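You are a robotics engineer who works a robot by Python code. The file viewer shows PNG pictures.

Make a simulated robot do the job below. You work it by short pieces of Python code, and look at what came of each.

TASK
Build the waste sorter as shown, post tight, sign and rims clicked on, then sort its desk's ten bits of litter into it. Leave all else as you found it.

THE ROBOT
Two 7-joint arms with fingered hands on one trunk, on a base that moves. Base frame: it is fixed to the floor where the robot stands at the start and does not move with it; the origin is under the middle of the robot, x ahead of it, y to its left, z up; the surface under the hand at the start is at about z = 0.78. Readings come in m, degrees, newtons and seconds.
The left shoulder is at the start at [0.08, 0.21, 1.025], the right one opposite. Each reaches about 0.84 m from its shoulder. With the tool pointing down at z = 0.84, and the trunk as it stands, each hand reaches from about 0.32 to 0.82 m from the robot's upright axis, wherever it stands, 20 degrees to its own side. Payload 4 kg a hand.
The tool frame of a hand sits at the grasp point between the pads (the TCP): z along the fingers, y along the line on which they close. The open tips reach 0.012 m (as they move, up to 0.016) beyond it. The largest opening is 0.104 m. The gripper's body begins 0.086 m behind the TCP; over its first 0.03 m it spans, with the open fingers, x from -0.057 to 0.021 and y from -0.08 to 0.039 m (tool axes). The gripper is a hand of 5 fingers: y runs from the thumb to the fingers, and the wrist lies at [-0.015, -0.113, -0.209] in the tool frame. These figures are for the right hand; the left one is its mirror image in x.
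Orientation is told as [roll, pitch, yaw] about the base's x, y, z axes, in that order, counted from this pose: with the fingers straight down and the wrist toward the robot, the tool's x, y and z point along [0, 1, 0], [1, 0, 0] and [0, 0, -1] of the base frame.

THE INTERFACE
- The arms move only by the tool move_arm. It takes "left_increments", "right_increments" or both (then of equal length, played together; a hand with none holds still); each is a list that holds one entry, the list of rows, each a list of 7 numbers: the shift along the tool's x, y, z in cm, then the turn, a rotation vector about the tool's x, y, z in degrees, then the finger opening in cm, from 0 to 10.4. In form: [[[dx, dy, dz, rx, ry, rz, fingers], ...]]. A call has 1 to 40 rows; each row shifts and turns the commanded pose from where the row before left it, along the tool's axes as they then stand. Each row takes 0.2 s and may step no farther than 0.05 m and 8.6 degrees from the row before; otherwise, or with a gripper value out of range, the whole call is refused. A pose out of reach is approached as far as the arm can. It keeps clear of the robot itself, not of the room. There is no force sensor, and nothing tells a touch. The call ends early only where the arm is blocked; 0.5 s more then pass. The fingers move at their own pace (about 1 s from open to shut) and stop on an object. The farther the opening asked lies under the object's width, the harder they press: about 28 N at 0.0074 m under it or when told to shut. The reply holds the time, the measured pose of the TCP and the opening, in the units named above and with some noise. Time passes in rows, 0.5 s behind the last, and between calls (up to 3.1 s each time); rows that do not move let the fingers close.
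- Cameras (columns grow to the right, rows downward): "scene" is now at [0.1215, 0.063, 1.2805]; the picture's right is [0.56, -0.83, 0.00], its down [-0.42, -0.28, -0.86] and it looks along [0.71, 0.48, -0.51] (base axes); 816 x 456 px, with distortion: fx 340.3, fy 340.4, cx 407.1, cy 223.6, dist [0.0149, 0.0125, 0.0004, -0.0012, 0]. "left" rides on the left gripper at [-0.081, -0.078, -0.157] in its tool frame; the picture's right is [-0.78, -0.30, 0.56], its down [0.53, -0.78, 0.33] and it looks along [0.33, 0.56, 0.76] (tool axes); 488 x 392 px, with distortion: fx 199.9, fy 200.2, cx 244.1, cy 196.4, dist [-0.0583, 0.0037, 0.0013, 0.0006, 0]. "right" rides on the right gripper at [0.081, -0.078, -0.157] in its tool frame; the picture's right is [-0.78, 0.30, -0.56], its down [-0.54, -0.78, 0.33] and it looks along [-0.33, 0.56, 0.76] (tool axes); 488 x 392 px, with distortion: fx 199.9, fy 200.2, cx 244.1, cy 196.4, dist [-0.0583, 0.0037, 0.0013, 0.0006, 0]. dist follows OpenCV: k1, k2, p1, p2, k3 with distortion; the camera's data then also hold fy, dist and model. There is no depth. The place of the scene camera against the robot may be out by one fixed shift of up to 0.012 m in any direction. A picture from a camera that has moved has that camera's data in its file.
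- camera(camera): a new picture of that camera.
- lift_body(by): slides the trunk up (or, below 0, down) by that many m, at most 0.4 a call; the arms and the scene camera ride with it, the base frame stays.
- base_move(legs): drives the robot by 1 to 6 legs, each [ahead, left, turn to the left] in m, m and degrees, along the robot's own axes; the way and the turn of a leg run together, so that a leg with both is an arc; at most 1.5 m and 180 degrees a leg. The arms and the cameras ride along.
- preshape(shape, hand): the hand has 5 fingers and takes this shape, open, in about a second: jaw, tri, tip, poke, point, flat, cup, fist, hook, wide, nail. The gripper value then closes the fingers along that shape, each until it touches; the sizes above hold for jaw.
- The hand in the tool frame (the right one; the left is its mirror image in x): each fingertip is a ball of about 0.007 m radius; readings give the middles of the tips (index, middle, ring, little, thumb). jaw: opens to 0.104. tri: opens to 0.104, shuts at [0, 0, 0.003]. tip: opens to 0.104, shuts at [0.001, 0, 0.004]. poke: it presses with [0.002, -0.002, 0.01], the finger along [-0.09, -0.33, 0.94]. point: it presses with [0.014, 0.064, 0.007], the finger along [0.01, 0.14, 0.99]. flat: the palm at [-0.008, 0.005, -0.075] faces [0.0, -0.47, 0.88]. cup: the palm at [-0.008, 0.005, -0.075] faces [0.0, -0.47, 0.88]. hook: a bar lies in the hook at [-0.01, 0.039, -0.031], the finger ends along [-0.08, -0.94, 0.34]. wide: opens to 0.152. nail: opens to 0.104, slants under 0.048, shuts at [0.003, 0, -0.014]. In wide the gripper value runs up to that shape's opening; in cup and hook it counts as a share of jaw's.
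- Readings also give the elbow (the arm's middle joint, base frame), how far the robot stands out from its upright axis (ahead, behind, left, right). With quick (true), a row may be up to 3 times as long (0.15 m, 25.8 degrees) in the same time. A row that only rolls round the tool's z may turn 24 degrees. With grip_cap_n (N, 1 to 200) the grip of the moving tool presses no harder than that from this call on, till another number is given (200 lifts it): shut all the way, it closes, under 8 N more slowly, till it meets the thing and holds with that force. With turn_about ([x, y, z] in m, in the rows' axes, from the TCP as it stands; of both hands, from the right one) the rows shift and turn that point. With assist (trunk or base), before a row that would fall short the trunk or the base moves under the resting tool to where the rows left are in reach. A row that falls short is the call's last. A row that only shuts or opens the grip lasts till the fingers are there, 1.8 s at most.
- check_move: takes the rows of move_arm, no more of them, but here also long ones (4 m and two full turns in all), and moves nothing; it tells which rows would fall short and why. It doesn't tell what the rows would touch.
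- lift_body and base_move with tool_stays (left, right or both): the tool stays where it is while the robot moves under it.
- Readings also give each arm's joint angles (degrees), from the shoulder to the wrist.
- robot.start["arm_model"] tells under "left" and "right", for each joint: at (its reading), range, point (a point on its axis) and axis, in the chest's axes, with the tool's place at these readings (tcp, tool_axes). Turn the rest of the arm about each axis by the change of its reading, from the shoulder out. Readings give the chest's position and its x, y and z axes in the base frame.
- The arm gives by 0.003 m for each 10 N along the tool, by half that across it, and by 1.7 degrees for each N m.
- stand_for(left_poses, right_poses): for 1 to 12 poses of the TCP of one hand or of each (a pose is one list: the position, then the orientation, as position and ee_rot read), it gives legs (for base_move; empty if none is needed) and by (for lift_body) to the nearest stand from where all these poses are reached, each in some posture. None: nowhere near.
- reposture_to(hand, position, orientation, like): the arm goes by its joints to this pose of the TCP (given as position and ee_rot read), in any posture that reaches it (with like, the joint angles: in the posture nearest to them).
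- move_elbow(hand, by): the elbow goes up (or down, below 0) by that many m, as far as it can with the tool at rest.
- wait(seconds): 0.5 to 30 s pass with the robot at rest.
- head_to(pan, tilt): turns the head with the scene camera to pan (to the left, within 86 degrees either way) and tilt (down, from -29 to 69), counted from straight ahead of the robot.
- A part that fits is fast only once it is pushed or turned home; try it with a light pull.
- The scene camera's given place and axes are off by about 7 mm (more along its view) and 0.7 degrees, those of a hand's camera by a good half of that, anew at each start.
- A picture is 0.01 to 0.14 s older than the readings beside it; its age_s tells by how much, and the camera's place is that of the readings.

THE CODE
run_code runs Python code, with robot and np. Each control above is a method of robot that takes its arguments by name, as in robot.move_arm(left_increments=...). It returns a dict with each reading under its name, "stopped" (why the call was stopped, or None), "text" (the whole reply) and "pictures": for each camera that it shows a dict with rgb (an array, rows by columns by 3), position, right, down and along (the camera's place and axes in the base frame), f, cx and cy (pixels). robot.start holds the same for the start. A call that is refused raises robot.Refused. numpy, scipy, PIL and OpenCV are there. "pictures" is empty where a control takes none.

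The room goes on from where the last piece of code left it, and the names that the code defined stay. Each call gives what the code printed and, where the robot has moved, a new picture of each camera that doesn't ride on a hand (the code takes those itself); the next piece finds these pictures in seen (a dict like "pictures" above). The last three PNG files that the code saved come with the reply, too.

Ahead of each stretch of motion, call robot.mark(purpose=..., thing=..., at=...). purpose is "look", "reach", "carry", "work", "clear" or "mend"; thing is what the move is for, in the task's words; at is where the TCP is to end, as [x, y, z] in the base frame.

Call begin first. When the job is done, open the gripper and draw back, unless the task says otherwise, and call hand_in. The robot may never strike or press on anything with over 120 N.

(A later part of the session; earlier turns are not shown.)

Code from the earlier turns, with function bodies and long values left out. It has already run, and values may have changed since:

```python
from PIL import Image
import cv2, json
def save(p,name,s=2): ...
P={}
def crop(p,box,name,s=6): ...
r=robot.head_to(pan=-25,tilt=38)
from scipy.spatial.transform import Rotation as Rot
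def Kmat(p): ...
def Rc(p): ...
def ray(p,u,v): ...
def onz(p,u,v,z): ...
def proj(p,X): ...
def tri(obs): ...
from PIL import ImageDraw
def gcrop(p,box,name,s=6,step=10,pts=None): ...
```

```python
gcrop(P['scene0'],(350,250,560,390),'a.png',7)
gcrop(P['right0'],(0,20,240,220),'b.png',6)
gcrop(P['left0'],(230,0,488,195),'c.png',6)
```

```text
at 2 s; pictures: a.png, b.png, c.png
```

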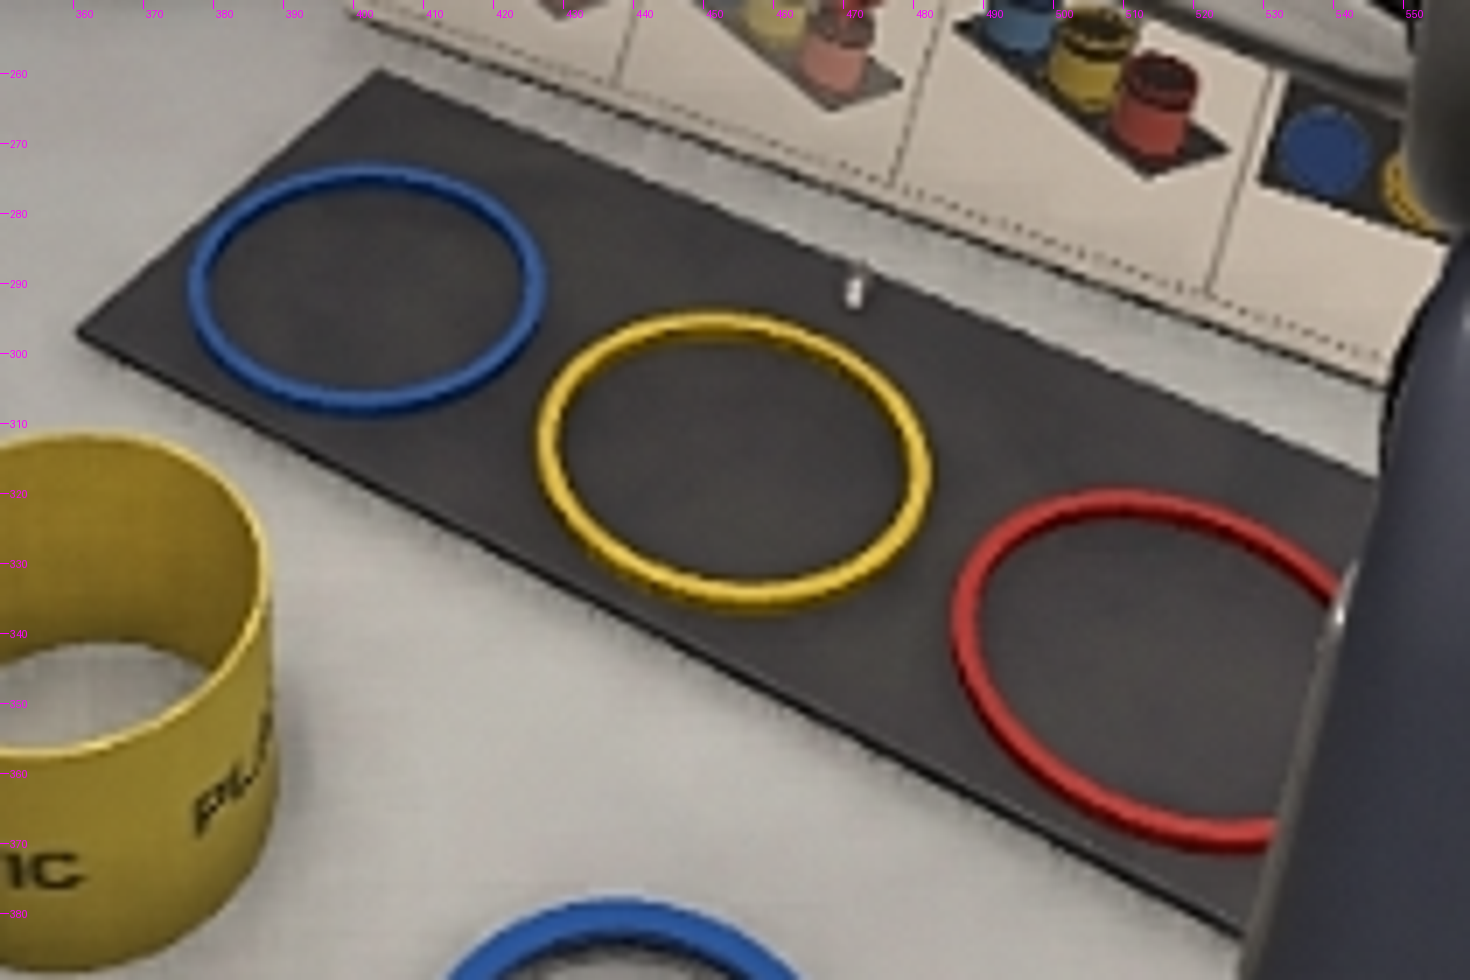

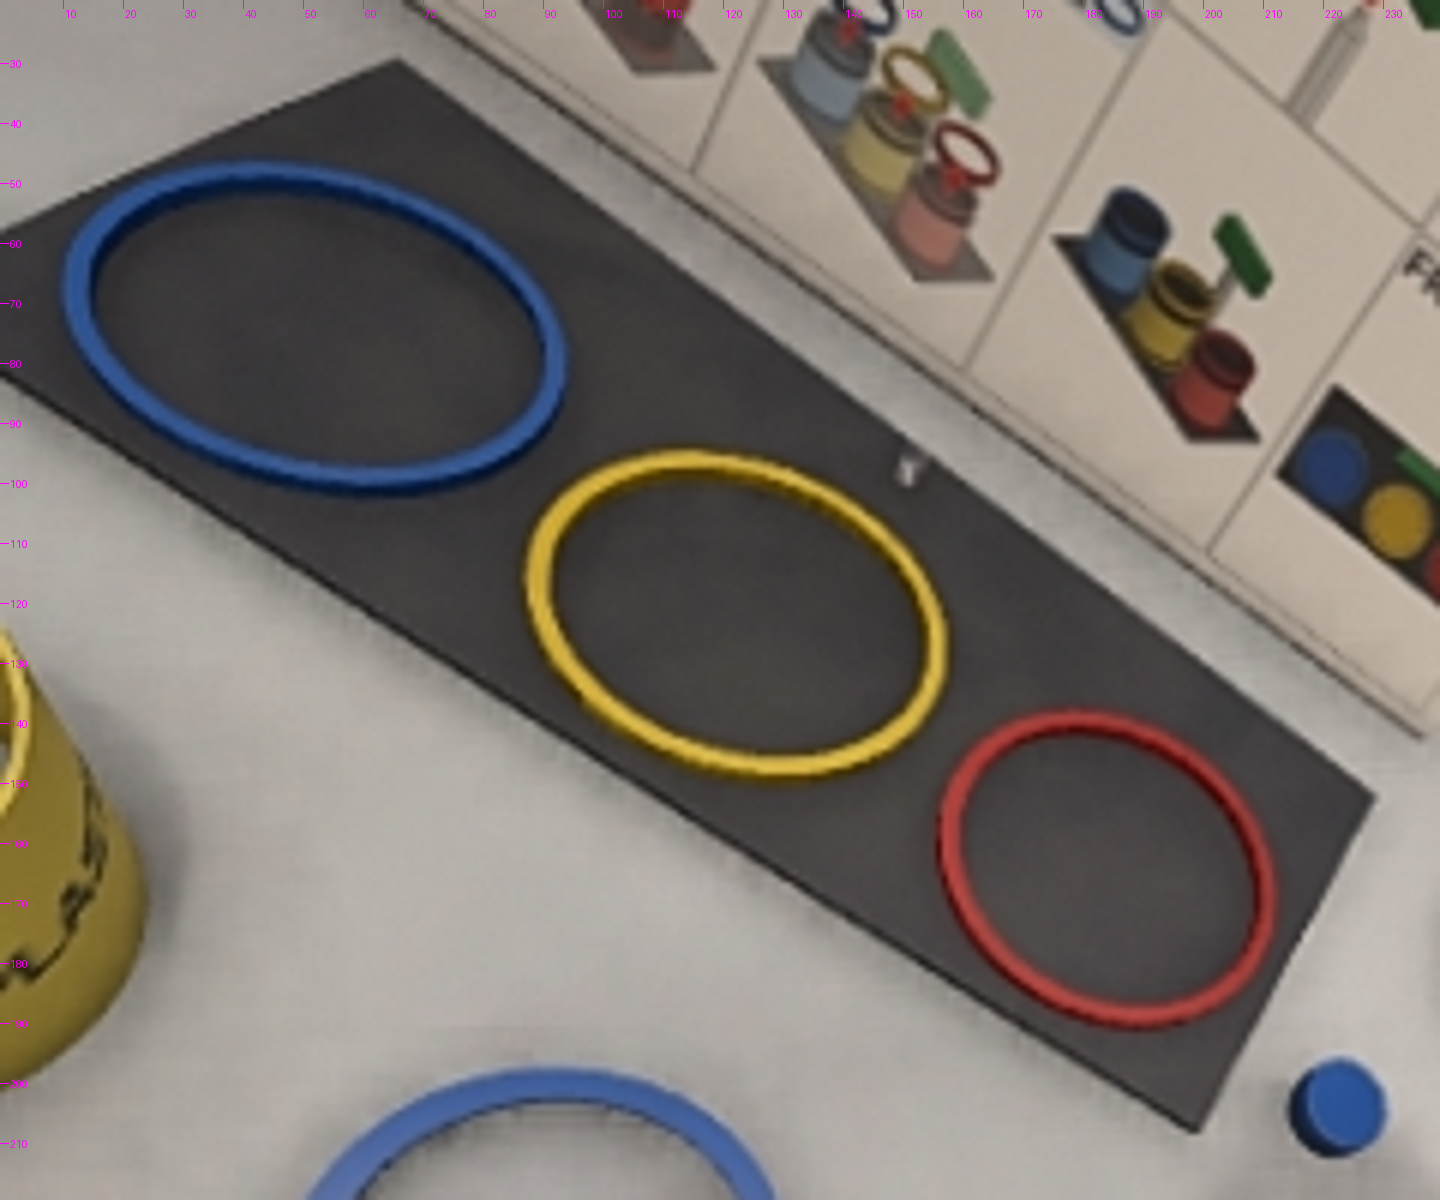

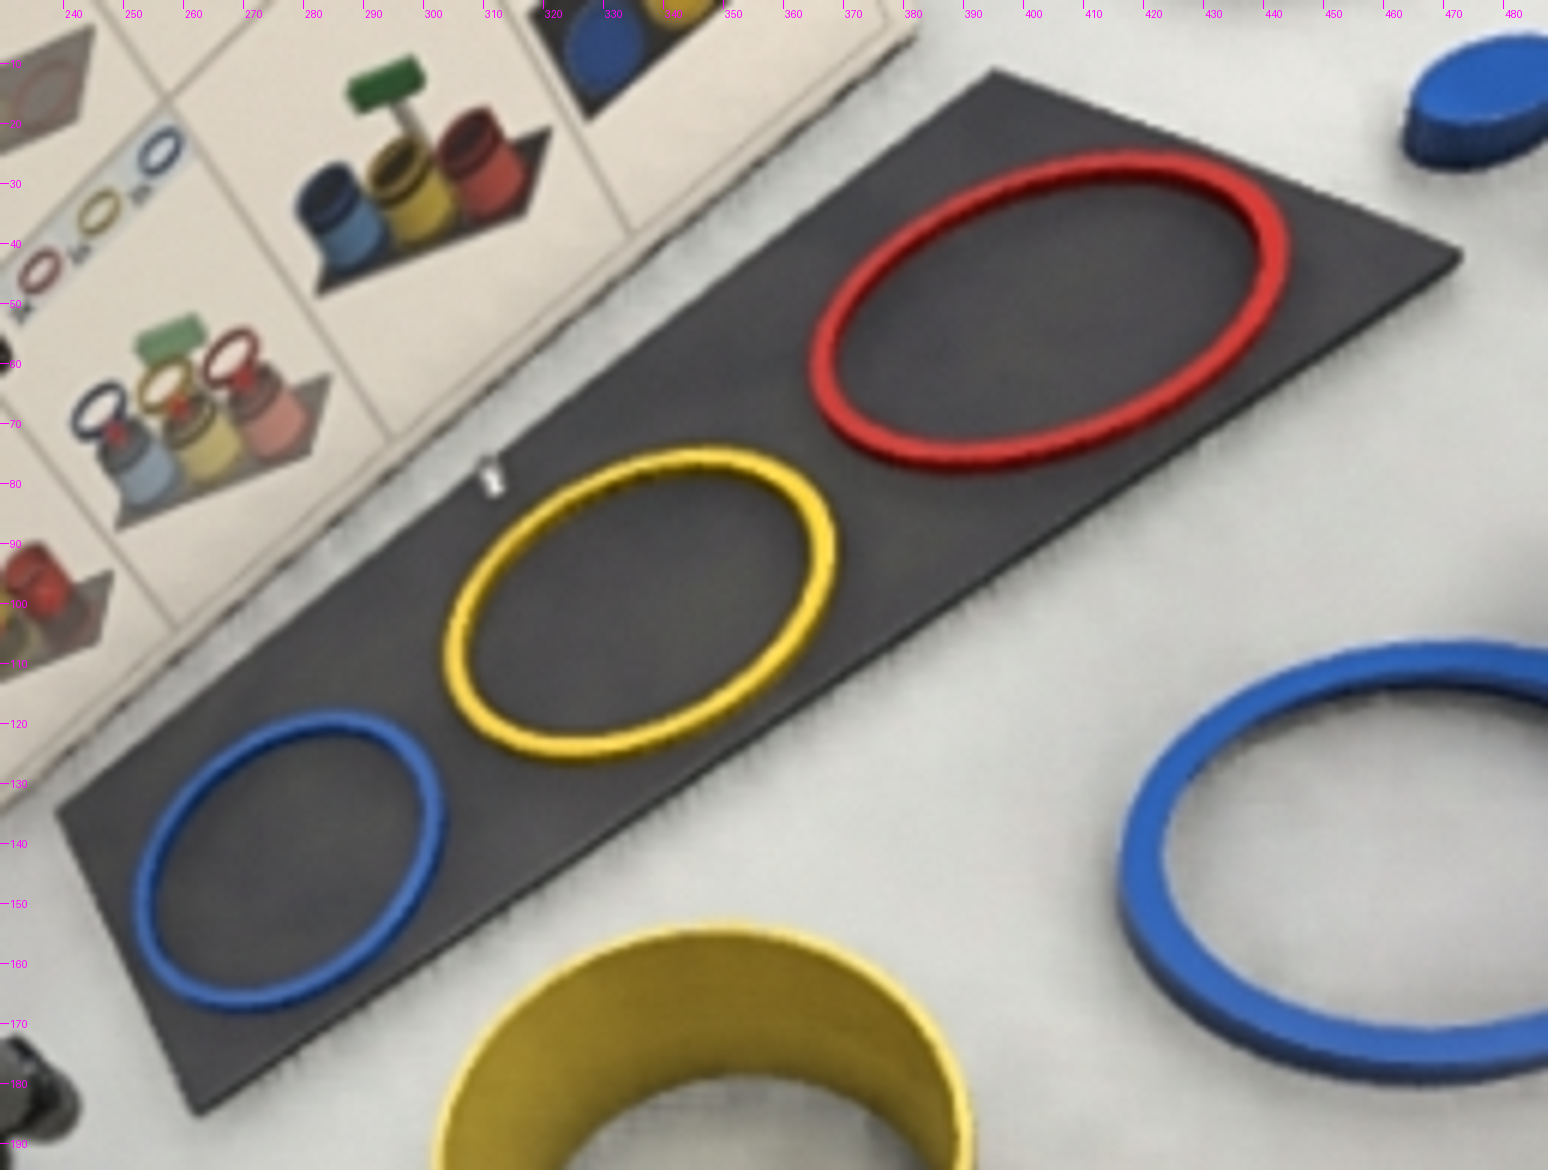

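```python
def cp(box,s,X,Y): return (box[0]+X/s-.5, box[1]+Y/s-.5)
S0,R0,L0,S1=P['scene0'],P['right0'],P['left0'],P['s1']
bs,br,bl,b1=(350,250),(0,20),(230,0),(215,250)
F={
'farL':[(S0,*cp(bs,7,379,67)),(R0,*cp(br,6,399,57)),(L0,*cp(bl,6,53,812))],
'nearL':[(S0,*cp(bs,7,74,330)),(L0,*cp(bl,6,197,1112))],
'farR':[(R0,*cp(br,6,1378,795)),(L0,*cp(bl,6,994,66)),(S1,*cp(b1,5,94,153))],
'nearR':[(R0,*cp(br,6,1198,1130)),(L0,*cp(bl,6,1465,249)),(S1,*cp(b1,5,119,497))],
'studbase':[(S0,*cp(bs,7,854,303)),(R0,*cp(br,6,906,479)),(L0,*cp(bl,6,495,490))],
'studtop':[(S0,*cp(bs,7,857,268)),(R0,*cp(br,6,915,455)),(L0,*cp(bl,6,485,460))],
'pink':[(R0,*cp((120,240),7,1048,595)),(S1,*cp(b1,5,925,575))],
'pin':[(R0,*cp((120,240),7,822,538)),(S1,*cp(b1,5,695,715))],
'bluecap':[(R0,*cp(br,6,1345,1102)),(S1,*cp(b1,5,231,362))],
}
for k,o in F.items():
    X,e=tri(o); print(k,X,np.round(e,4), [onz(*q,0.785).round(4)[:2] for q in o])
```

```text
farL [0.6648 0.4438 0.7937] [0.0036 0.0071 0.005 ] [array([0.6732, 0.4461]), array([0.6812, 0.4606]), array([0.6677, 0.4448])]
nearL [0.5057 0.4423 0.7898] [0.0029 0.0029] [array([0.5131, 0.4469]), array([0.5057, 0.4435])]
farR [0.6571 0.0685 0.796 ] [0.0076 0.0035 0.0045] [array([0.6766, 0.0694]), array([0.6675, 0.0561]), array([0.6632, 0.0686])]
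nearR [0.5017 0.0692 0.7947] [0.0075 0.0049 0.0029] [array([0.5131, 0.0713]), array([0.5045, 0.0572]), array([0.5064, 0.0694])]
studbase [0.6443 0.2558 0.797 ] [0.0024 0.0062 0.0042] [array([0.6554, 0.258 ]), array([0.6625, 0.2649]), array([0.6524, 0.2514])]
studtop [0.6433 0.2554 0.8104] [0.0016 0.0054 0.0043] [array([0.6706, 0.264 ]), array([0.674 , 0.2687]), array([0.6685, 0.2463])]
pink [ 0.3753 -0.146   0.7912] [0.0017 0.0017] [array([ 0.3772, -0.153 ]), array([ 0.3768, -0.1464])]
pin [ 0.3672 -0.0727  0.7882] [0.0028 0.0028] [array([ 0.3695, -0.077 ]), array([ 0.3662, -0.0713])]
bluecap [0.5482 0.0319 0.7841] [0.0031 0.0031] [array([0.551 , 0.0304]), array([0.5437, 0.0328])]
at 2 s; pictures: none, as the robot has not moved
```

```python
zt=0.782
for k,(p,u,v,h) in {
 'sign bl':(S1,281,242,0),'sign br':(S1,330,228.5,0),'redsleeve':(S1,303,207,0),'yrim':(S1,362.5,195,0.008),'rrim':(S1,290.5,268,0.008),
 'rbask':(S1,327,332,0.003),'ybask':(S1,445,322,0.003),'orange':(S1,261,217,0.015),'card1':(S1,346,240,0.005),'card2':(S1,376,226,0.005),
 'gbatt':(S1,405,254,0.017),'yball':(S1,405,281,0.015),'pink':(S1,399.5,364.5,0.015),'green':(S1,238,391,0.015),'bcap':(S1,261,322,0.012),
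 'tblNR':(S1,530,368,0),'tblFR':(S1,381,175,0),'tblNL':(S0,186,302,0),'tblFL':(S0,378,194,0),
 'bbask':(S0,313,286,0.003),'ysleeve':(S0,361,364,0),'bsleeve':(S0,368,234,0),'brim':(S0,441,412,0.008),'pcap':(S0,264,311,0.012),'kbatt':(S0,403,219,0.01),
 'boardBL':(S0,400,253,0),'boardBR':(R0,237,142,0),'posthole':(R0,148,279,0.009),'postpin':(R0,237,316,0.009)}.items():
    print(k,onz(p,u,v,zt+h))
print('boardTL',tri([(S0,430,135.5),(L0,128,27.5)]))
print('boardTR',tri([(S0,623.5,166.5),(R0,331.5,25),(S1,184,112)]))
gcrop(S0,(240,190,420,330),'a.png',8)
gcrop(S0,(320,300,490,456),'b.png',7)
gcrop(L0,(150,100,260,260),'c.png',7)
```

```text
sign bl [ 0.7416 -0.029   0.782 ]
sign br [ 0.743  -0.1364  0.782 ]
redsleeve [ 0.8532 -0.0982  0.782 ]
yrim [ 0.8316 -0.2449  0.79  ]
rrim [ 0.6449 -0.0339  0.79  ]
rbask [ 0.4778 -0.0621  0.785 ]
ybask [ 0.4136 -0.246   0.785 ]
orange [ 0.8306 -0.0019  0.797 ]
card1 [ 0.6836 -0.1563  0.787 ]
card2 [ 0.702  -0.2321  0.787 ]
gbatt [ 0.5789 -0.2479  0.799 ]
yball [ 0.515  -0.2187  0.797 ]
pink [ 0.3706 -0.1437  0.797 ]
green [0.4294 0.0708 0.797 ]
bcap [0.5354 0.031  0.794 ]
tblNR [ 0.2918 -0.3221  0.782 ]
tblFR [ 0.9192 -0.3294  0.782 ]
tblNL [0.3048 0.7357 0.782 ]
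tblFL [0.9318 0.73   0.782 ]
bbask [0.4813 0.5542 0.785 ]
ysleeve [0.3913 0.3393 0.782 ]
bsleeve [0.7166 0.5949 0.782 ]
brim [0.3909 0.1849 0.79  ]
pcap [0.3707 0.5688 0.794 ]
kbatt [0.8244 0.5527 0.792 ]
boardBL [0.6925 0.4706 0.782 ]
boardBR [0.7235 0.0629 0.782 ]
posthole [0.3686 0.0921 0.791 ]
postpin [ 0.3697 -0.0731  0.791 ]
boardTL (array([0.8353, 0.4797, 1.0464]), [0.0020452240405331237, 0.002045224040533879])
boardTR (array([0.8408, 0.0668, 1.0505]), [0.0007778236472995969, 0.006044533522026581, 0.006801523523062275])
at 2 s; pictures: a.png, b.png, c.png
```

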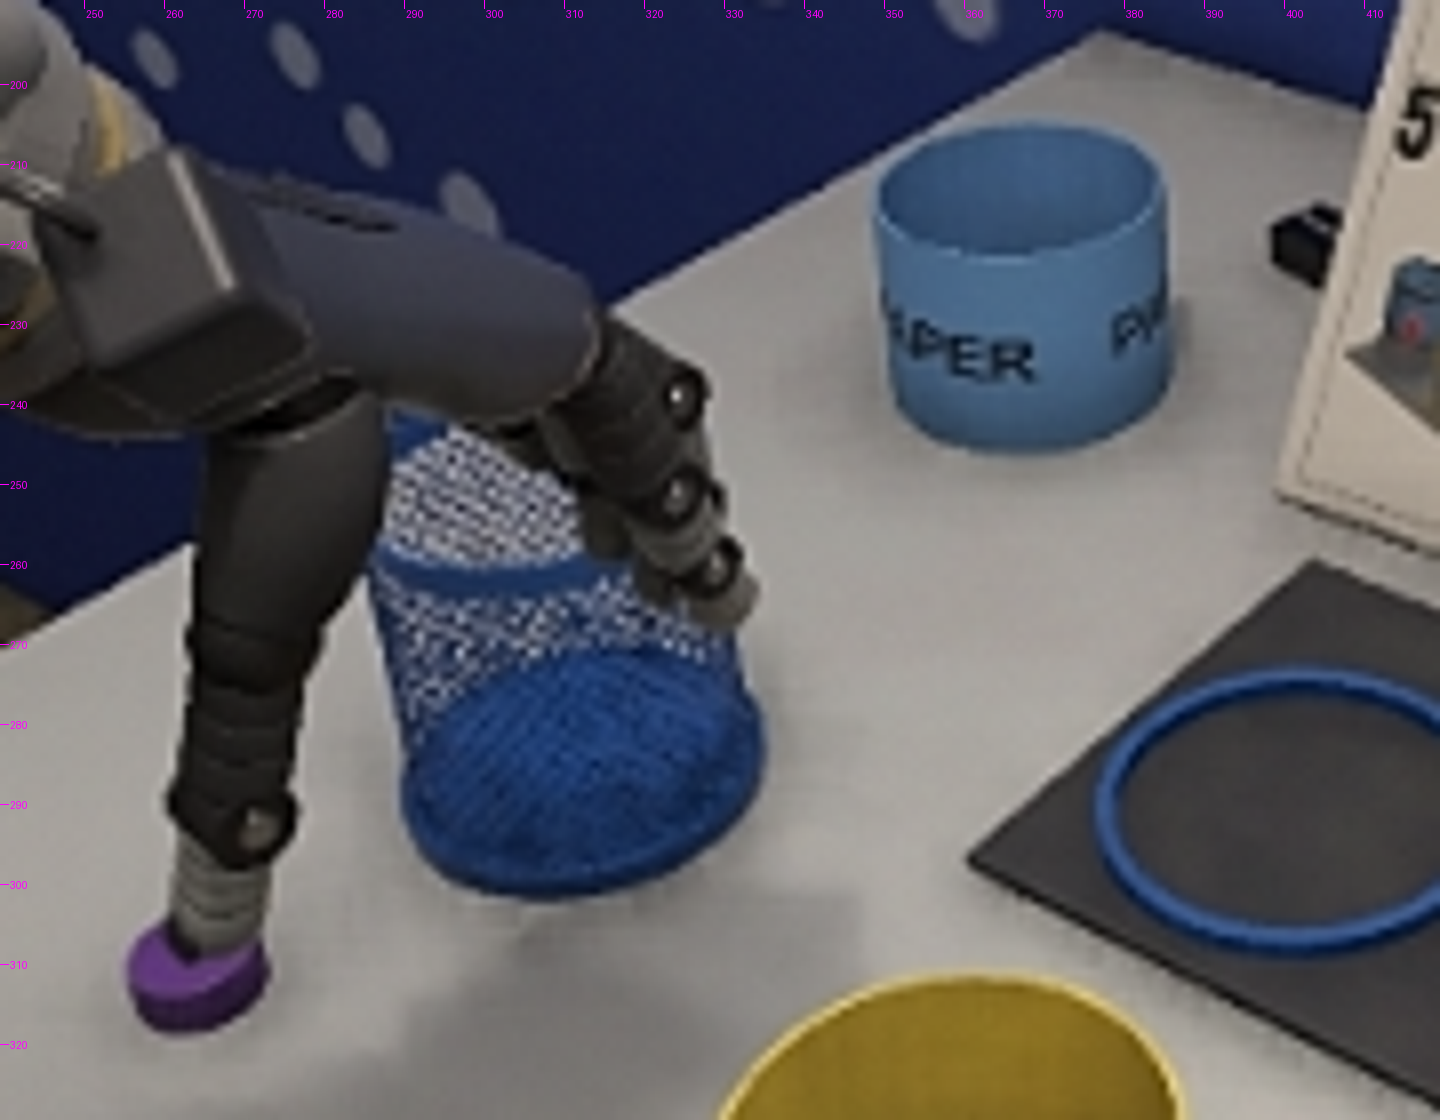

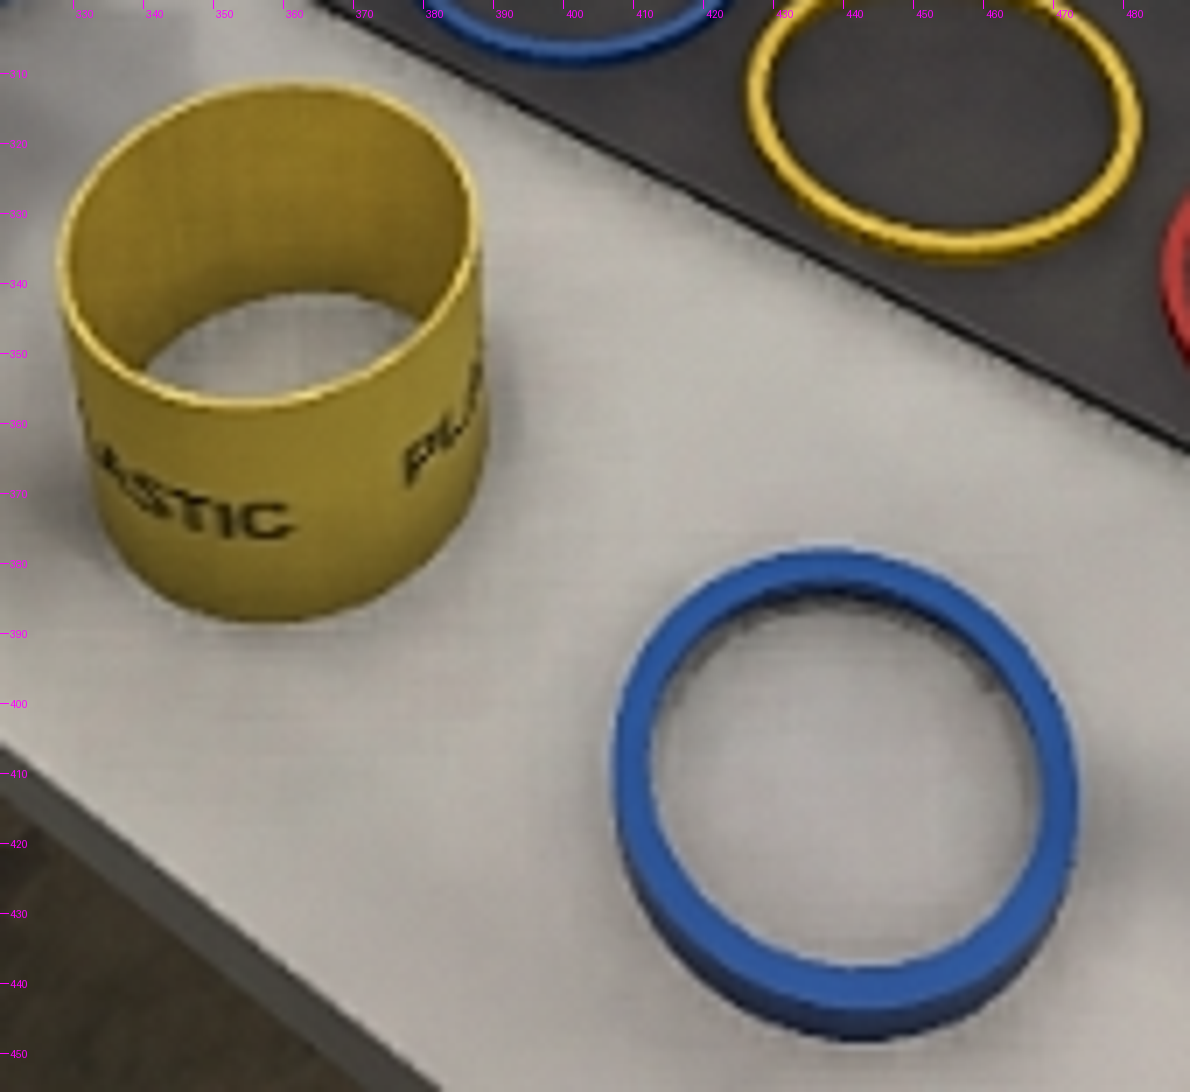

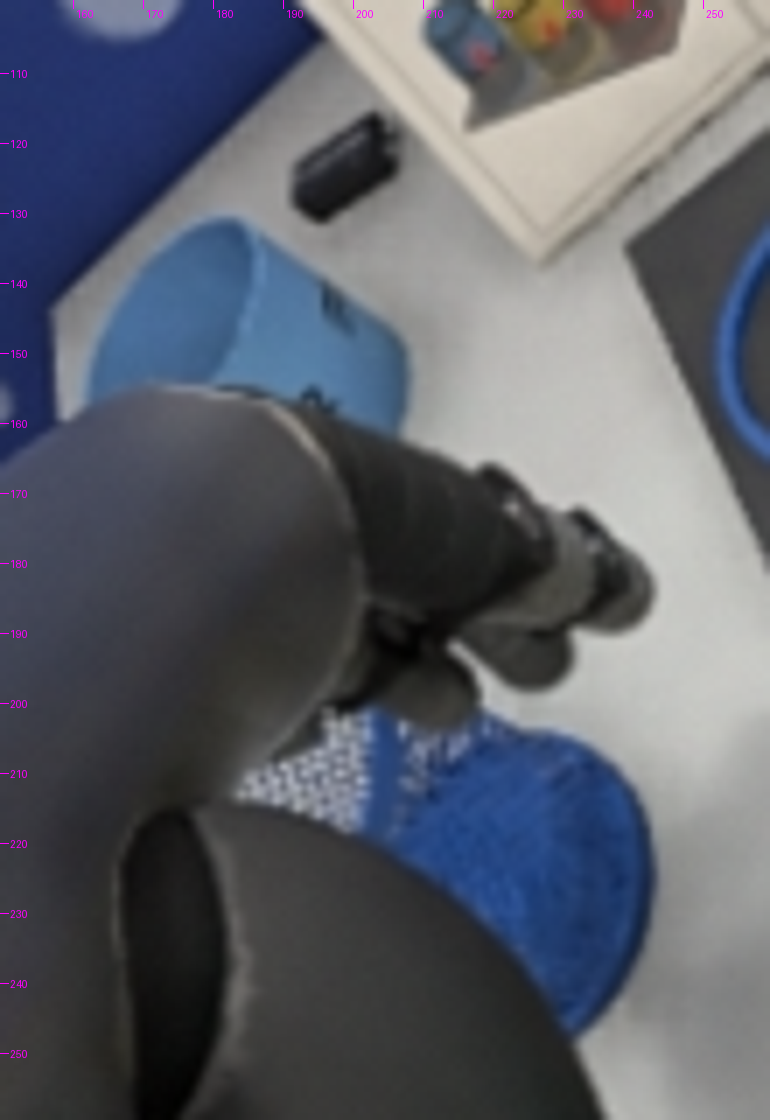

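```python
from scipy.optimize import least_squares
from scipy.spatial.transform import Slerp
AM=robot.start['arm_model']
R00=np.array([[0,1,0],[1,0,0],[0,0,-1.]]).T
def E2R(e): return Rot.from_euler('xyz',e,degrees=True).as_matrix()@R00
def R2E(R): return Rot.from_matrix(R@R00.T).as_euler('xyz',degrees=True)
def rv(v): return Rot.from_rotvec(np.array(v,float),degrees=True).as_matrix()
def Rz(a): return rv([0,0,a])
def Rx(a): return rv([a,0,0])
def Ry(a): return rv([0,a,0])
def fk(h,q):
    m=AM[h]; R=np.eye(3); t=np.zeros(3); pts=[]
    for i in range(7):
        a=np.array(m['axis'][i]);a=a/np.linalg.norm(a);p=np.array(m['point'][i])
        pts.append(R@p+t)
        Ri=cv2.Rodrigues(a*np.radians(q[i]-m['at'][i]))[0]
        t=R@(p-Ri@p)+t; R=R@Ri
    return R@np.array(m['tcp'])+t, R@np.array(m['tool_axes']).T, np.array(pts)
def ik(h,pos,R,chest,q0,head=0,wq=0.0005):
    lo,hi=np.array(AM[h]['range']).T
    Rh=Rz(head); pl=Rh.T@(np.array(pos)-chest); Rl=Rh.T@R
    q0=np.clip(q0,lo+.01,hi-.01)
    def f(q):
        p,Rr,_=fk(h,q)
        return np.r_[(p-pl)*100,cv2.Rodrigues(Rr.T@Rl)[0].ravel()*20,(q-q0)*wq]
    s=least_squares(f,q0,bounds=(lo,hi),max_nfev=60)
    return s.x,np.linalg.norm(s.fun[:6])
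ST=robot.camera(camera='scene')
print(ST.keys())
for h in ['left','right']:
    p,R,pts=fk(h,robot.start[h+'_joint angles']); print(p,pts)
import time
t0=time.time();print(ik('left',[0.65,0.256,0.95],E2R([0,0,0]),np.array([0,0,1.2]),np.array(AM['left']['at'])),time.time()-t0)
print(robot.stand_for(right_poses=[[0.85,-0.1,0.84,0,0,0],[0.83,-0.245,0.8,0,0,0],[0.83,0,0.8,0,0,0],[0.58,0.375,0.92,0,0,30]],left_poses=[[0.82,0.55,0.8,0,0,0],[0.65,0.256,0.95,0,0,0]])['text'])
```

```text
dict_keys(['stopped', 'text', 'taken', 'pictures'])
[ 0.3601  0.4306 -0.0863] [[ 0.0781  0.2077  0.0707]
 [ 0.0782  0.2079  0.0007]
 [ 0.0921  0.2876 -0.0388]
 [ 0.1139  0.4676 -0.1464]
 [ 0.1518  0.4477 -0.0582]
 [ 0.2461  0.4448  0.1226]
 [ 0.2884  0.445   0.0668]]
[ 0.4197  0.0577 -0.0525] [[ 0.0781 -0.2122  0.0698]
 [ 0.0782 -0.2121 -0.0002]
 [ 0.1103 -0.1332 -0.0293]
 [ 0.1752  0.0485 -0.1144]
 [ 0.2115  0.0345 -0.0244]
 [ 0.3058  0.0421  0.1564]
 [ 0.348   0.0423  0.1006]]
(array([ 40.0651,  67.5029, -65.8747,  71.2088,  45.9494, -69.3908,  23.6097]), np.float64(4.605947498766114e-05)) 0.12461996078491211
legs: [[0.225, 0.15, 0.0]]
by: 0.0
at 2 s; pictures: scene
```

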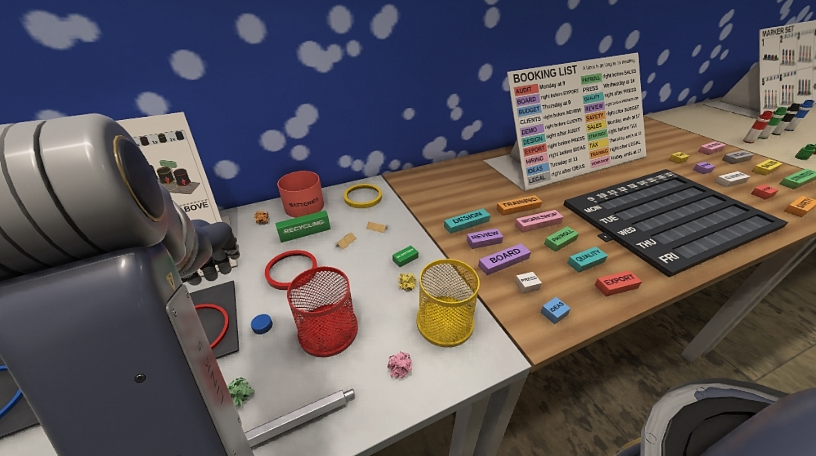

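```python
LAST=dict(robot.start)
def upd(r):
    global LAST
    if 'left_position' in r: LAST=r
    return r
upd(r)
def meas(h,r=None):
    r=r or LAST
    return np.array(r[h+'_position'],float),E2R(r[h+'_ee_rot'])
CMD={h:meas(h) for h in ['left','right']}
GR={'left':10.4,'right':10.4}
def torows(start,poses):
    p,R=start; rows=[]
    for (p2,R2,g) in poses:
        d=R.T@(np.array(p2)-p)*100; w=Rot.from_matrix(R.T@R2).as_rotvec(degrees=True)
        rows.append([float(x) for x in np.r_[d,w,g]]); p,R=np.array(p2,float),R2
    return rows
def chk(h,poses,start=None):
    rows=torows(start or CMD[h],[(p,R,GR[h]) for p,R in poses])
    return robot.check_move(**{h+'_increments':[rows]})
# emulate trunk +0.18 by lowering the targets
dz=np.array([0,0,0.18])
x=chk('left',[(np.array([0.37,0.2,0.95])-dz,E2R([0,0,0])),(np.array([0.37,0.0,0.795])-dz,E2R([0,0,0]))])
print(x['text'],x.keys())
```

```text
left hand would fall short: row 2 (row 2: the arm would meet the other arm; short by 0.115 m and 0.0 degrees; another posture of the arm reaches the last pose; with assist the robot looks for a place from which the rows are in reach)
left fingertips at the last pose, as now bent (base frame): [[0.427, -0.007, 0.612], [0.428, 0.01, 0.611], [0.429, 0.027, 0.615], [0.426, 0.042, 0.634], [0.31, -0.001, 0.613]] dict_keys(['stopped', 'text', 'left hand would fall short', 'left fingertips at the last pose, as now bent (base frame)', 'pictures'])
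at 2 s; pictures: scene
```

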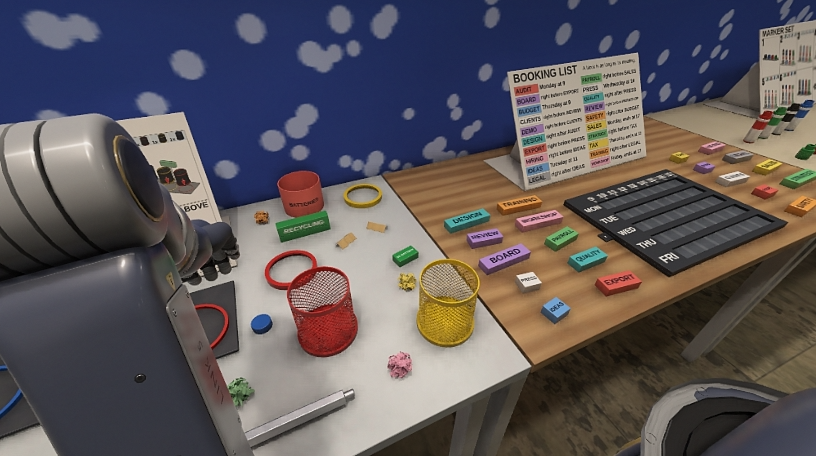

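```python
def fkfast(h):
    m=AM[h]; A=np.array(m['axis']);A=A/np.linalg.norm(A,axis=1)[:,None];Pp=np.array(m['point']);at=np.array(m['at'])
    tcp=np.array(m['tcp']);TA=np.array(m['tool_axes']).T
    U,_,V=np.linalg.svd(TA);TA=U@V
    def f(q):
        R=np.eye(3);t=np.zeros(3);pts=np.zeros((7,3));ax=np.zeros((7,3))
        for i in range(7):
            pts[i]=R@Pp[i]+t;ax[i]=R@A[i]
            Ri=cv2.Rodrigues(A[i]*np.radians(q[i]-at[i]))[0]
            t=R@(Pp[i]-Ri@Pp[i])+t;R=R@Ri
        return R@tcp+t,R@TA,pts,ax
    return f
FK={h:fkfast(h) for h in AM}
def ik(h,pos,R,chest,q0,n=40,head=0):
    lo,hi=np.array(AM[h]['range']).T; q=np.array(q0,float).copy()
    Rh=Rz(head); pl=Rh.T@(np.array(pos)-chest); Rl=Rh.T@R
    for it in range(n):
        p,Rr,pts,ax=FK[h](q)
        e=np.r_[pl-p,0.25*cv2.Rodrigues(Rl@Rr.T)[0].ravel()]
        if np.linalg.norm(e)<2e-4: break
        J=np.r_[np.cross(ax,p-pts).T,0.25*ax.T]
        w=np.ones(7)
        for k in range(3):
            Jw=J*w; dq=np.degrees(w*(Jw.T@np.linalg.solve(Jw@Jw.T+2e-4*np.eye(6),e)))
            bad=((q>=hi-.01)&(dq>0))|((q<=lo+.01)&(dq<0))
            if not bad.any(): break
            w[bad]=0
        dq*=min(1,15/max(1e-9,abs(dq).max())); q=np.clip(q+dq,lo,hi)
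    p,Rr,pts,ax=FK[h](q)
    return q,np.linalg.norm(e),pts@Rh.T+chest
def sweep(h,pos,Rf,chest,q0,angs):
    out=[];q=q0
    for a in angs:
        q2,e,pts=ik(h,pos(a) if callable(pos) else pos,Rf(a),chest,q)
        if e>2e-3: break
        q=q2;out.append((a,q.round(0),pts[3].round(2)))
    return out
qL=np.array(AM['left']['at']);qR=np.array(AM['right']['at'])
RH=Rx(-90)@E2R([0,0,0])
for ch in [(0,0,1.2),(0.1,0.0,1.2),(0.12,0.15,1.2),(0.12,0.15,1.28),(0.12,0.05,1.28)]:
    ch=np.array(ch);print('chest',ch)
    for h,q0 in [('left',qL),('right',qR)]:
        a0=-20 if h=='left' else 40
        q,e,_=ik(h,[0.65,0.256,0.93],E2R([0,0,a0]),ch,q0,100)
        u=sweep(h,[0.65,0.256,0.93],lambda a:E2R([0,0,a]),ch,q,range(a0,240,10));d=sweep(h,[0.65,0.256,0.93],lambda a:E2R([0,0,a]),ch,q,range(a0,-240,-10))
        print(h,'down',round(e,4),u[-1] if u else None,d[-1] if d else None)
    q,e,_=ik('left',[0.65,0.256,0.90],Rz(50)@RH,ch,qL,100)
    u=sweep('left',[0.65,0.256,0.90],lambda a:Rz(a)@RH,ch,q,range(50,240,10));d=sweep('left',[0.65,0.256,0.90],lambda a:Rz(a)@RH,ch,q,range(50,-240,-10))
    print('horiz',round(e,4),u[-1] if u else None,d[-1] if d else None)
```

```text
chest [0.  0.  1.2]
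left down 0.0001 (100, array([   0.,   76.,  -42.,   20.,    5., -105.,  108.]), array([0.37, 0.22, 1.12])) (-80, array([ 20.,  80., -45.,  12.,  81., -90., -93.]), array([0.35, 0.32, 1.13]))
right down 0.0234 None None
horiz 0.0001 (120, array([ -36.,   61.,  112.,   30.,  164.,  -72., -142.]), array([0.28, 0.04, 1.06])) (10, array([ 37.,  46., -33.,  24., 125., -68., -24.]), array([0.24, 0.34, 0.98]))
chest [0.1 0.  1.2]
left down 0.0001 (180, array([  -2.,   90.,  137.,   15., -141., -115.,  171.]), array([0.48, 0.18, 1.21])) (-170, array([   9.,   90., -147.,   13.,  152., -115., -171.]), array([0.47, 0.26, 1.22]))
right down 0.0 (80, array([-42.,  78.,  37.,  16.,  -7., -66., -54.]), array([ 0.39, -0.01,  1.12])) (-10, array([-55.,  80.,  25.,   8., -58., -71.,  68.]), array([0.34, 0.03, 1.13]))
horiz 0.0001 (100, array([ 107.,  -52.,  -60.,   79.,  164.,  -35., -121.]), array([ 0.23, -0.03,  1.02])) (-10, array([ 45.,  47., -42.,  26., 122., -90., -22.]), array([0.32, 0.36, 0.98]))
chest [0.12 0.15 1.2 ]
left down 0.0001 (140, array([  -7.,   95., -132.,   33.,  124., -110.,  172.]), array([0.5 , 0.34, 1.24])) (-200, array([  -4.,   89., -117.,   25.,  119., -115., -172.]), array([0.5 , 0.35, 1.21]))
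right down 0.0 (130, array([ -28.,   78.,   30.,   14.,    6., -102., -105.]), array([0.45, 0.08, 1.12])) (-80, array([ -46.,   83.,   45.,    2.,  -75., -106.,  122.]), array([0.39, 0.16, 1.15]))
horiz 0.0 (100, array([ 102.,  -65.,  -52.,   66.,  158.,  -59., -127.]), array([0.24, 0.08, 1.09])) (-30, array([ 28.,  45., -42.,  28., 120., -91., -22.]), array([0.37, 0.46, 0.98]))
chest [0.12 0.15 1.28]
left down 0.0 (160, array([ -22.,   74.,   70.,   13.,  -74., -115.,  169.]), array([0.46, 0.23, 1.19])) (-190, array([  -9.,   75.,  -79.,   10.,   82., -114., -171.]), array([0.49, 0.33, 1.2 ]))
right down 0.0001 (120, array([ -28.,   68.,   30.,   18.,    8.,  -92., -102.]), array([0.43, 0.08, 1.15])) (-70, array([-49.,  73.,  45.,   8., -77., -95., 115.]), array([0.37, 0.16, 1.18]))
horiz 0.0001 (90, array([ 107.,  -56.,  -45.,   56.,  142.,  -60., -112.]), array([0.26, 0.11, 1.12])) (-20, array([ 27.,  44., -67.,  15., 150., -84., -38.]), array([0.37, 0.47, 1.06]))
chest [0.12 0.05 1.28]
left down 0.0001 (180, array([ -12.,   74.,   81.,   21.,  -82., -115.,  171.]), array([0.48, 0.18, 1.2 ])) (-180, array([   9.,   73.,  -78.,   21.,   81., -115., -167.]), array([0.48, 0.32, 1.19]))
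right down 0.0 (100, array([-36.,  71.,  34.,  12.,   5., -71., -80.]), array([0.42, 0.01, 1.17])) (-30, array([-56.,  72.,  32.,  11., -68., -77.,  88.]), array([0.35, 0.08, 1.17]))
horiz 0.0 (90, array([ 107.,  -48.,  -48.,   67.,  141.,  -47., -100.]), array([0.25, 0.03, 1.09])) (-10, array([ 39.,  44., -59.,  15., 141., -87., -38.]), array([0.34, 0.4 , 1.06]))
at 2 s; pictures: none, as the robot has not moved
```

```python
def brief(r):
    upd(r)
    print('t',r['t'],'stopped',r['stopped'],'| base',r['robot x, y, heading'],'chest z',r['chest position'][2])
    for h in ['left','right']:
        print(' ',h,r[h+'_position'],r[h+'_ee_rot'],'open',r[h+'_opening'],r[h+'_shape'],'q',r[h+'_joint angles'],'elb',r[h+'_elbow'])
    known=set(robot.start.keys())
    for k in r:
        if k not in known: print('  *',k,r[k])
def sync(hs=('left','right')):
    for h in hs: CMD[h]=meas(h)
POSE={}
for k in ['scene0','left0','right0']: POSE[k]=robot.start
POSE['s1']=r
def snap(tag,cams=('scene','left','right')):
    for c in cams:
        x=robot.camera(camera=c); P[c[0]+tag]=x['pictures'][c]; POSE[c[0]+tag]=LAST
robot.mark(purpose="reach", thing="post", at=[0.364,0.435,1.115])
brief(robot.lift_body(by=0.18))
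brief(robot.head_to(pan=12,tilt=50))
sync(); snap('2')
save(P['s2'],'a.png');save(P['l2'],'b.png');save(P['r2'],'c.png')
```

```text
t 4.5 stopped None | base [-0.0026, 0.0008, -0.0] chest z 1.2034
  left [0.3634, 0.4343, 1.1149] [-0.2, 0.1, 0.0] open 0.1037 jaw q [80.1, 64.0, -29.1, 109.0, 69.2, -115.3, 0.7] elb [0.1154, 0.4707, 1.0557]
  right [0.4228, 0.0623, 1.1486] [-0.1, 0.3, 0.0] open 0.1037 jaw q [-67.8, 71.1, 24.6, 95.0, -61.0, -115.4, 2.5] elb [0.1745, 0.0496, 1.0888]
t 5.9 stopped None | base [-0.0026, 0.0008, -0.0] chest z 1.2034
  left [0.3626, 0.4344, 1.1152] [-0.2, 0.1, 0.0] open 0.1037 jaw q [80.1, 64.1, -29.1, 109.1, 69.3, -115.4, 0.8] elb [0.1146, 0.4697, 1.0559]
  right [0.4236, 0.0615, 1.1503] [-0.1, 0.3, 0.0] open 0.1037 jaw q [-67.8, 71.1, 24.5, 95.0, -61.0, -115.5, 2.5] elb [0.1767, 0.0501, 1.0888]
at 6 s; pictures: scene, a.png, b.png, c.png
```

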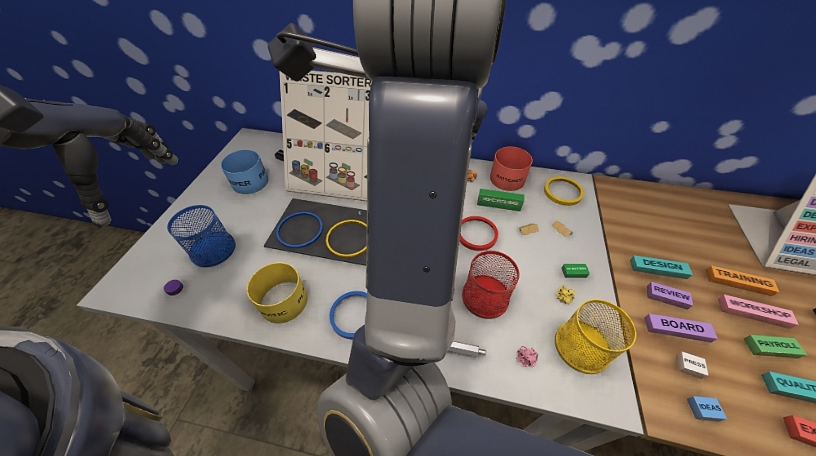

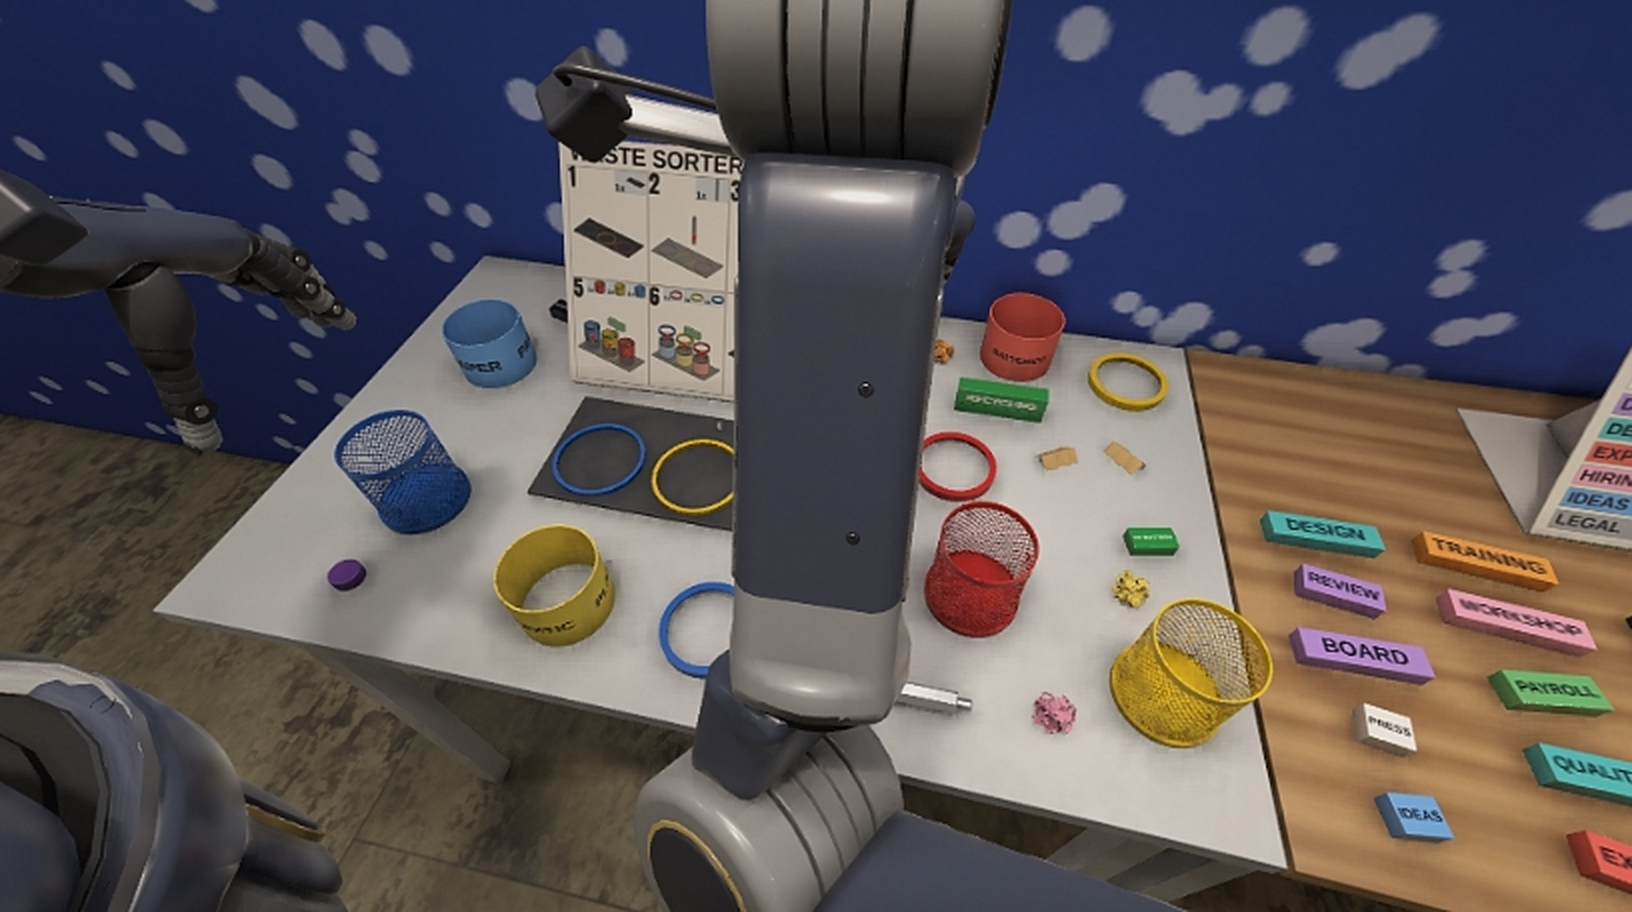

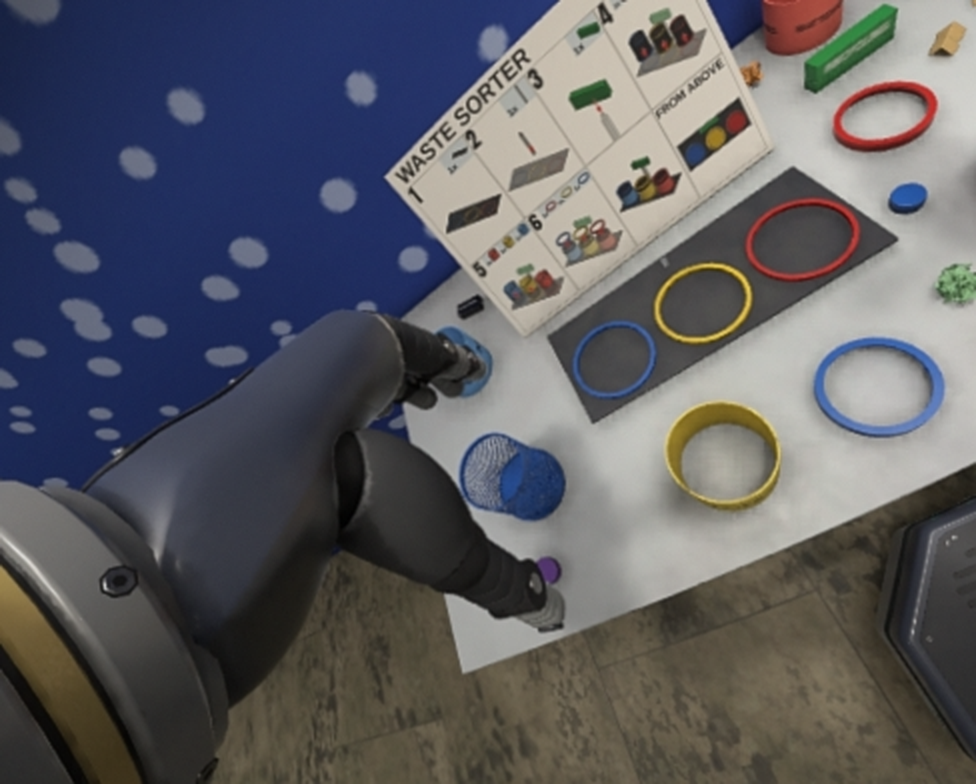

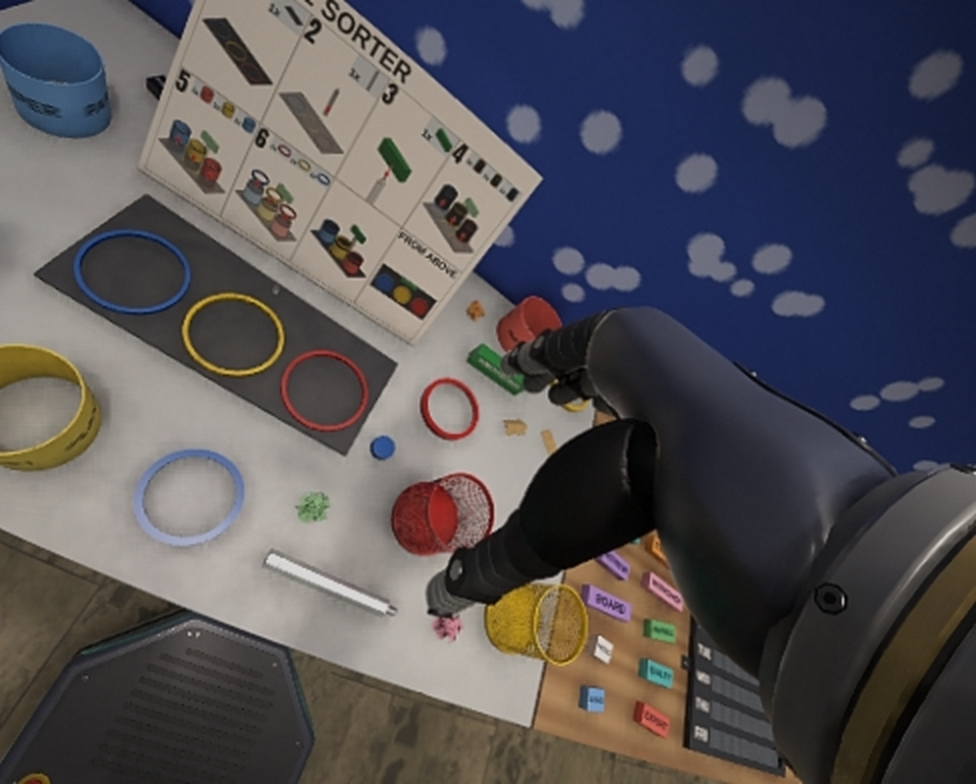

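```python
from scipy.interpolate import PchipInterpolator
def path(start,g0,wps,v=0.04,w=7.5,n=None,ramp=1.5,rnd=0.0):
    """wps: list of (p,R[,g]); returns list of (p,R,g) one per row, smooth and eased"""
    Ps=[np.array(start[0],float)];Rs=[start[1]];G=[g0]
    for q in wps:
        Ps.append(np.array(q[0],float));Rs.append(q[1] if q[1] is not None else Rs[-1]);G.append(q[2] if len(q)>2 and q[2] is not None else G[-1])
    c=[0]
    for i in range(1,len(Ps)):
        a=np.degrees(Rot.from_matrix(Rs[i-1].T@Rs[i]).magnitude())
        c.append(c[-1]+max(np.linalg.norm(Ps[i]-Ps[i-1])/v,a/w,1e-3))
    c=np.array(c);fp=PchipInterpolator(c,np.array(Ps));fr=Slerp(c,Rot.from_matrix(np.array(Rs)))
    s=np.linspace(0,c[-1],400);pp=fp(s);rr=fr(s)
    dl=np.maximum(np.linalg.norm(np.diff(pp,axis=0),axis=1)/v,np.degrees((rr[:-1].inv()*rr[1:]).magnitude())/w)+1e-9
    L=np.r_[0,np.cumsum(dl)]
    N=max(1,int(np.ceil(L[-1]+(ramp if L[-1]>1 else 0)))) if n is None else n
    t=(np.arange(N)+.5);sp=np.minimum(1,np.minimum(t,N-t)/max(ramp,1e-6));u=np.cumsum(sp)/sp.sum()*L[-1]
    ss=np.clip(np.interp(u,L,s),0,c[-1])
    return [(fp(x),fr(x).as_matrix(),float(np.interp(x,c,G))) for x in ss]
LOG=[]
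def play(poses,**kw):
    """poses: {hand:[(p,R,g)...]}"""
    N=max(len(x) for x in poses.values())
    for h in poses: poses[h]=poses[h]+[poses[h][-1]]*(N-len(poses[h]))
    for i in range(0,N,40):
        a={h+'_increments':[torows(CMD[h],poses[h][i:i+40])] for h in poses}
        r=robot.move_arm(**a,**kw); upd(r); LOG.append(r)
        for h in poses:
            p,R,g=poses[h][min(i+39,N-1)];CMD[h]=(np.array(p),R);GR[h]=g
        if r['stopped']:
            print('STOPPED',r['stopped']); sync(list(poses)); break
    return r
def err(h):
    p,R=meas(h);return (p-CMD[h][0])*1000,Rot.from_matrix(R@CMD[h][1].T).as_rotvec(degrees=True)
def go(left=None,right=None,v=0.04,w=7.5,ramp=1.5,show=True,**kw):
    W={h:x for h,x in [('left',left),('right',right)] if x is not None}
    ps={h:path(CMD[h],GR[h],W[h],v,w,ramp=ramp) for h in W}
    N=max(len(x) for x in ps.values())
    ps={h:path(CMD[h],GR[h],W[h],v,w,n=N,ramp=ramp) for h in W}
    r=play(ps,**kw)
    if show:
        print('t',r['t'],'stopped',r['stopped'],'rows',N,'chest',r['chest position'])
        for h in W:
            e=err(h);print(' ',h,r[h+'_position'],r[h+'_ee_rot'],'open',r[h+'_opening'],'err mm',e[0].round(1),'deg',e[1].round(1),'q',np.round(r[h+'_joint angles']),'elb',r[h+'_elbow'])
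        for k in r:
            if k not in robot.start: print('  *',k,r[k])
    return r
def test(left=None,right=None,v=0.04,w=7.5):
    W={h:x for h,x in [('left',left),('right',right)] if x is not None}
    ps={h:path(CMD[h],GR[h],W[h],v,w) for h in W}
    N=min(40,max(len(x) for x in ps.values()))
    ps={h:path(CMD[h],GR[h],W[h],v,w,n=N) for h in W}
    x=robot.check_move(**{h+'_increments':[torows(CMD[h],ps[h])] for h in W})
    t='; '.join(l for l in x['text'].split('\n') if 'fingertips' not in l);print(N,t);return t
D=E2R([0,0,0])
Lw=[([0.385,0.2,1.0],D,7),([0.37,0.01,0.90],D,5.0)]
Rw=[([0.48,-0.28,1.04],D,6)]
t=test(left=Lw,right=Rw)
```

```text
14 left hand would fall short: row 11, 12 (row 11: the arm would meet the other arm; short by 0.02 m and 0.0 degrees; the last pose is in reach with the trunk moved by 0.1 m; with assist the robot looks for a place from which the rows are in reach)
at 6 s; pictures: scene
```

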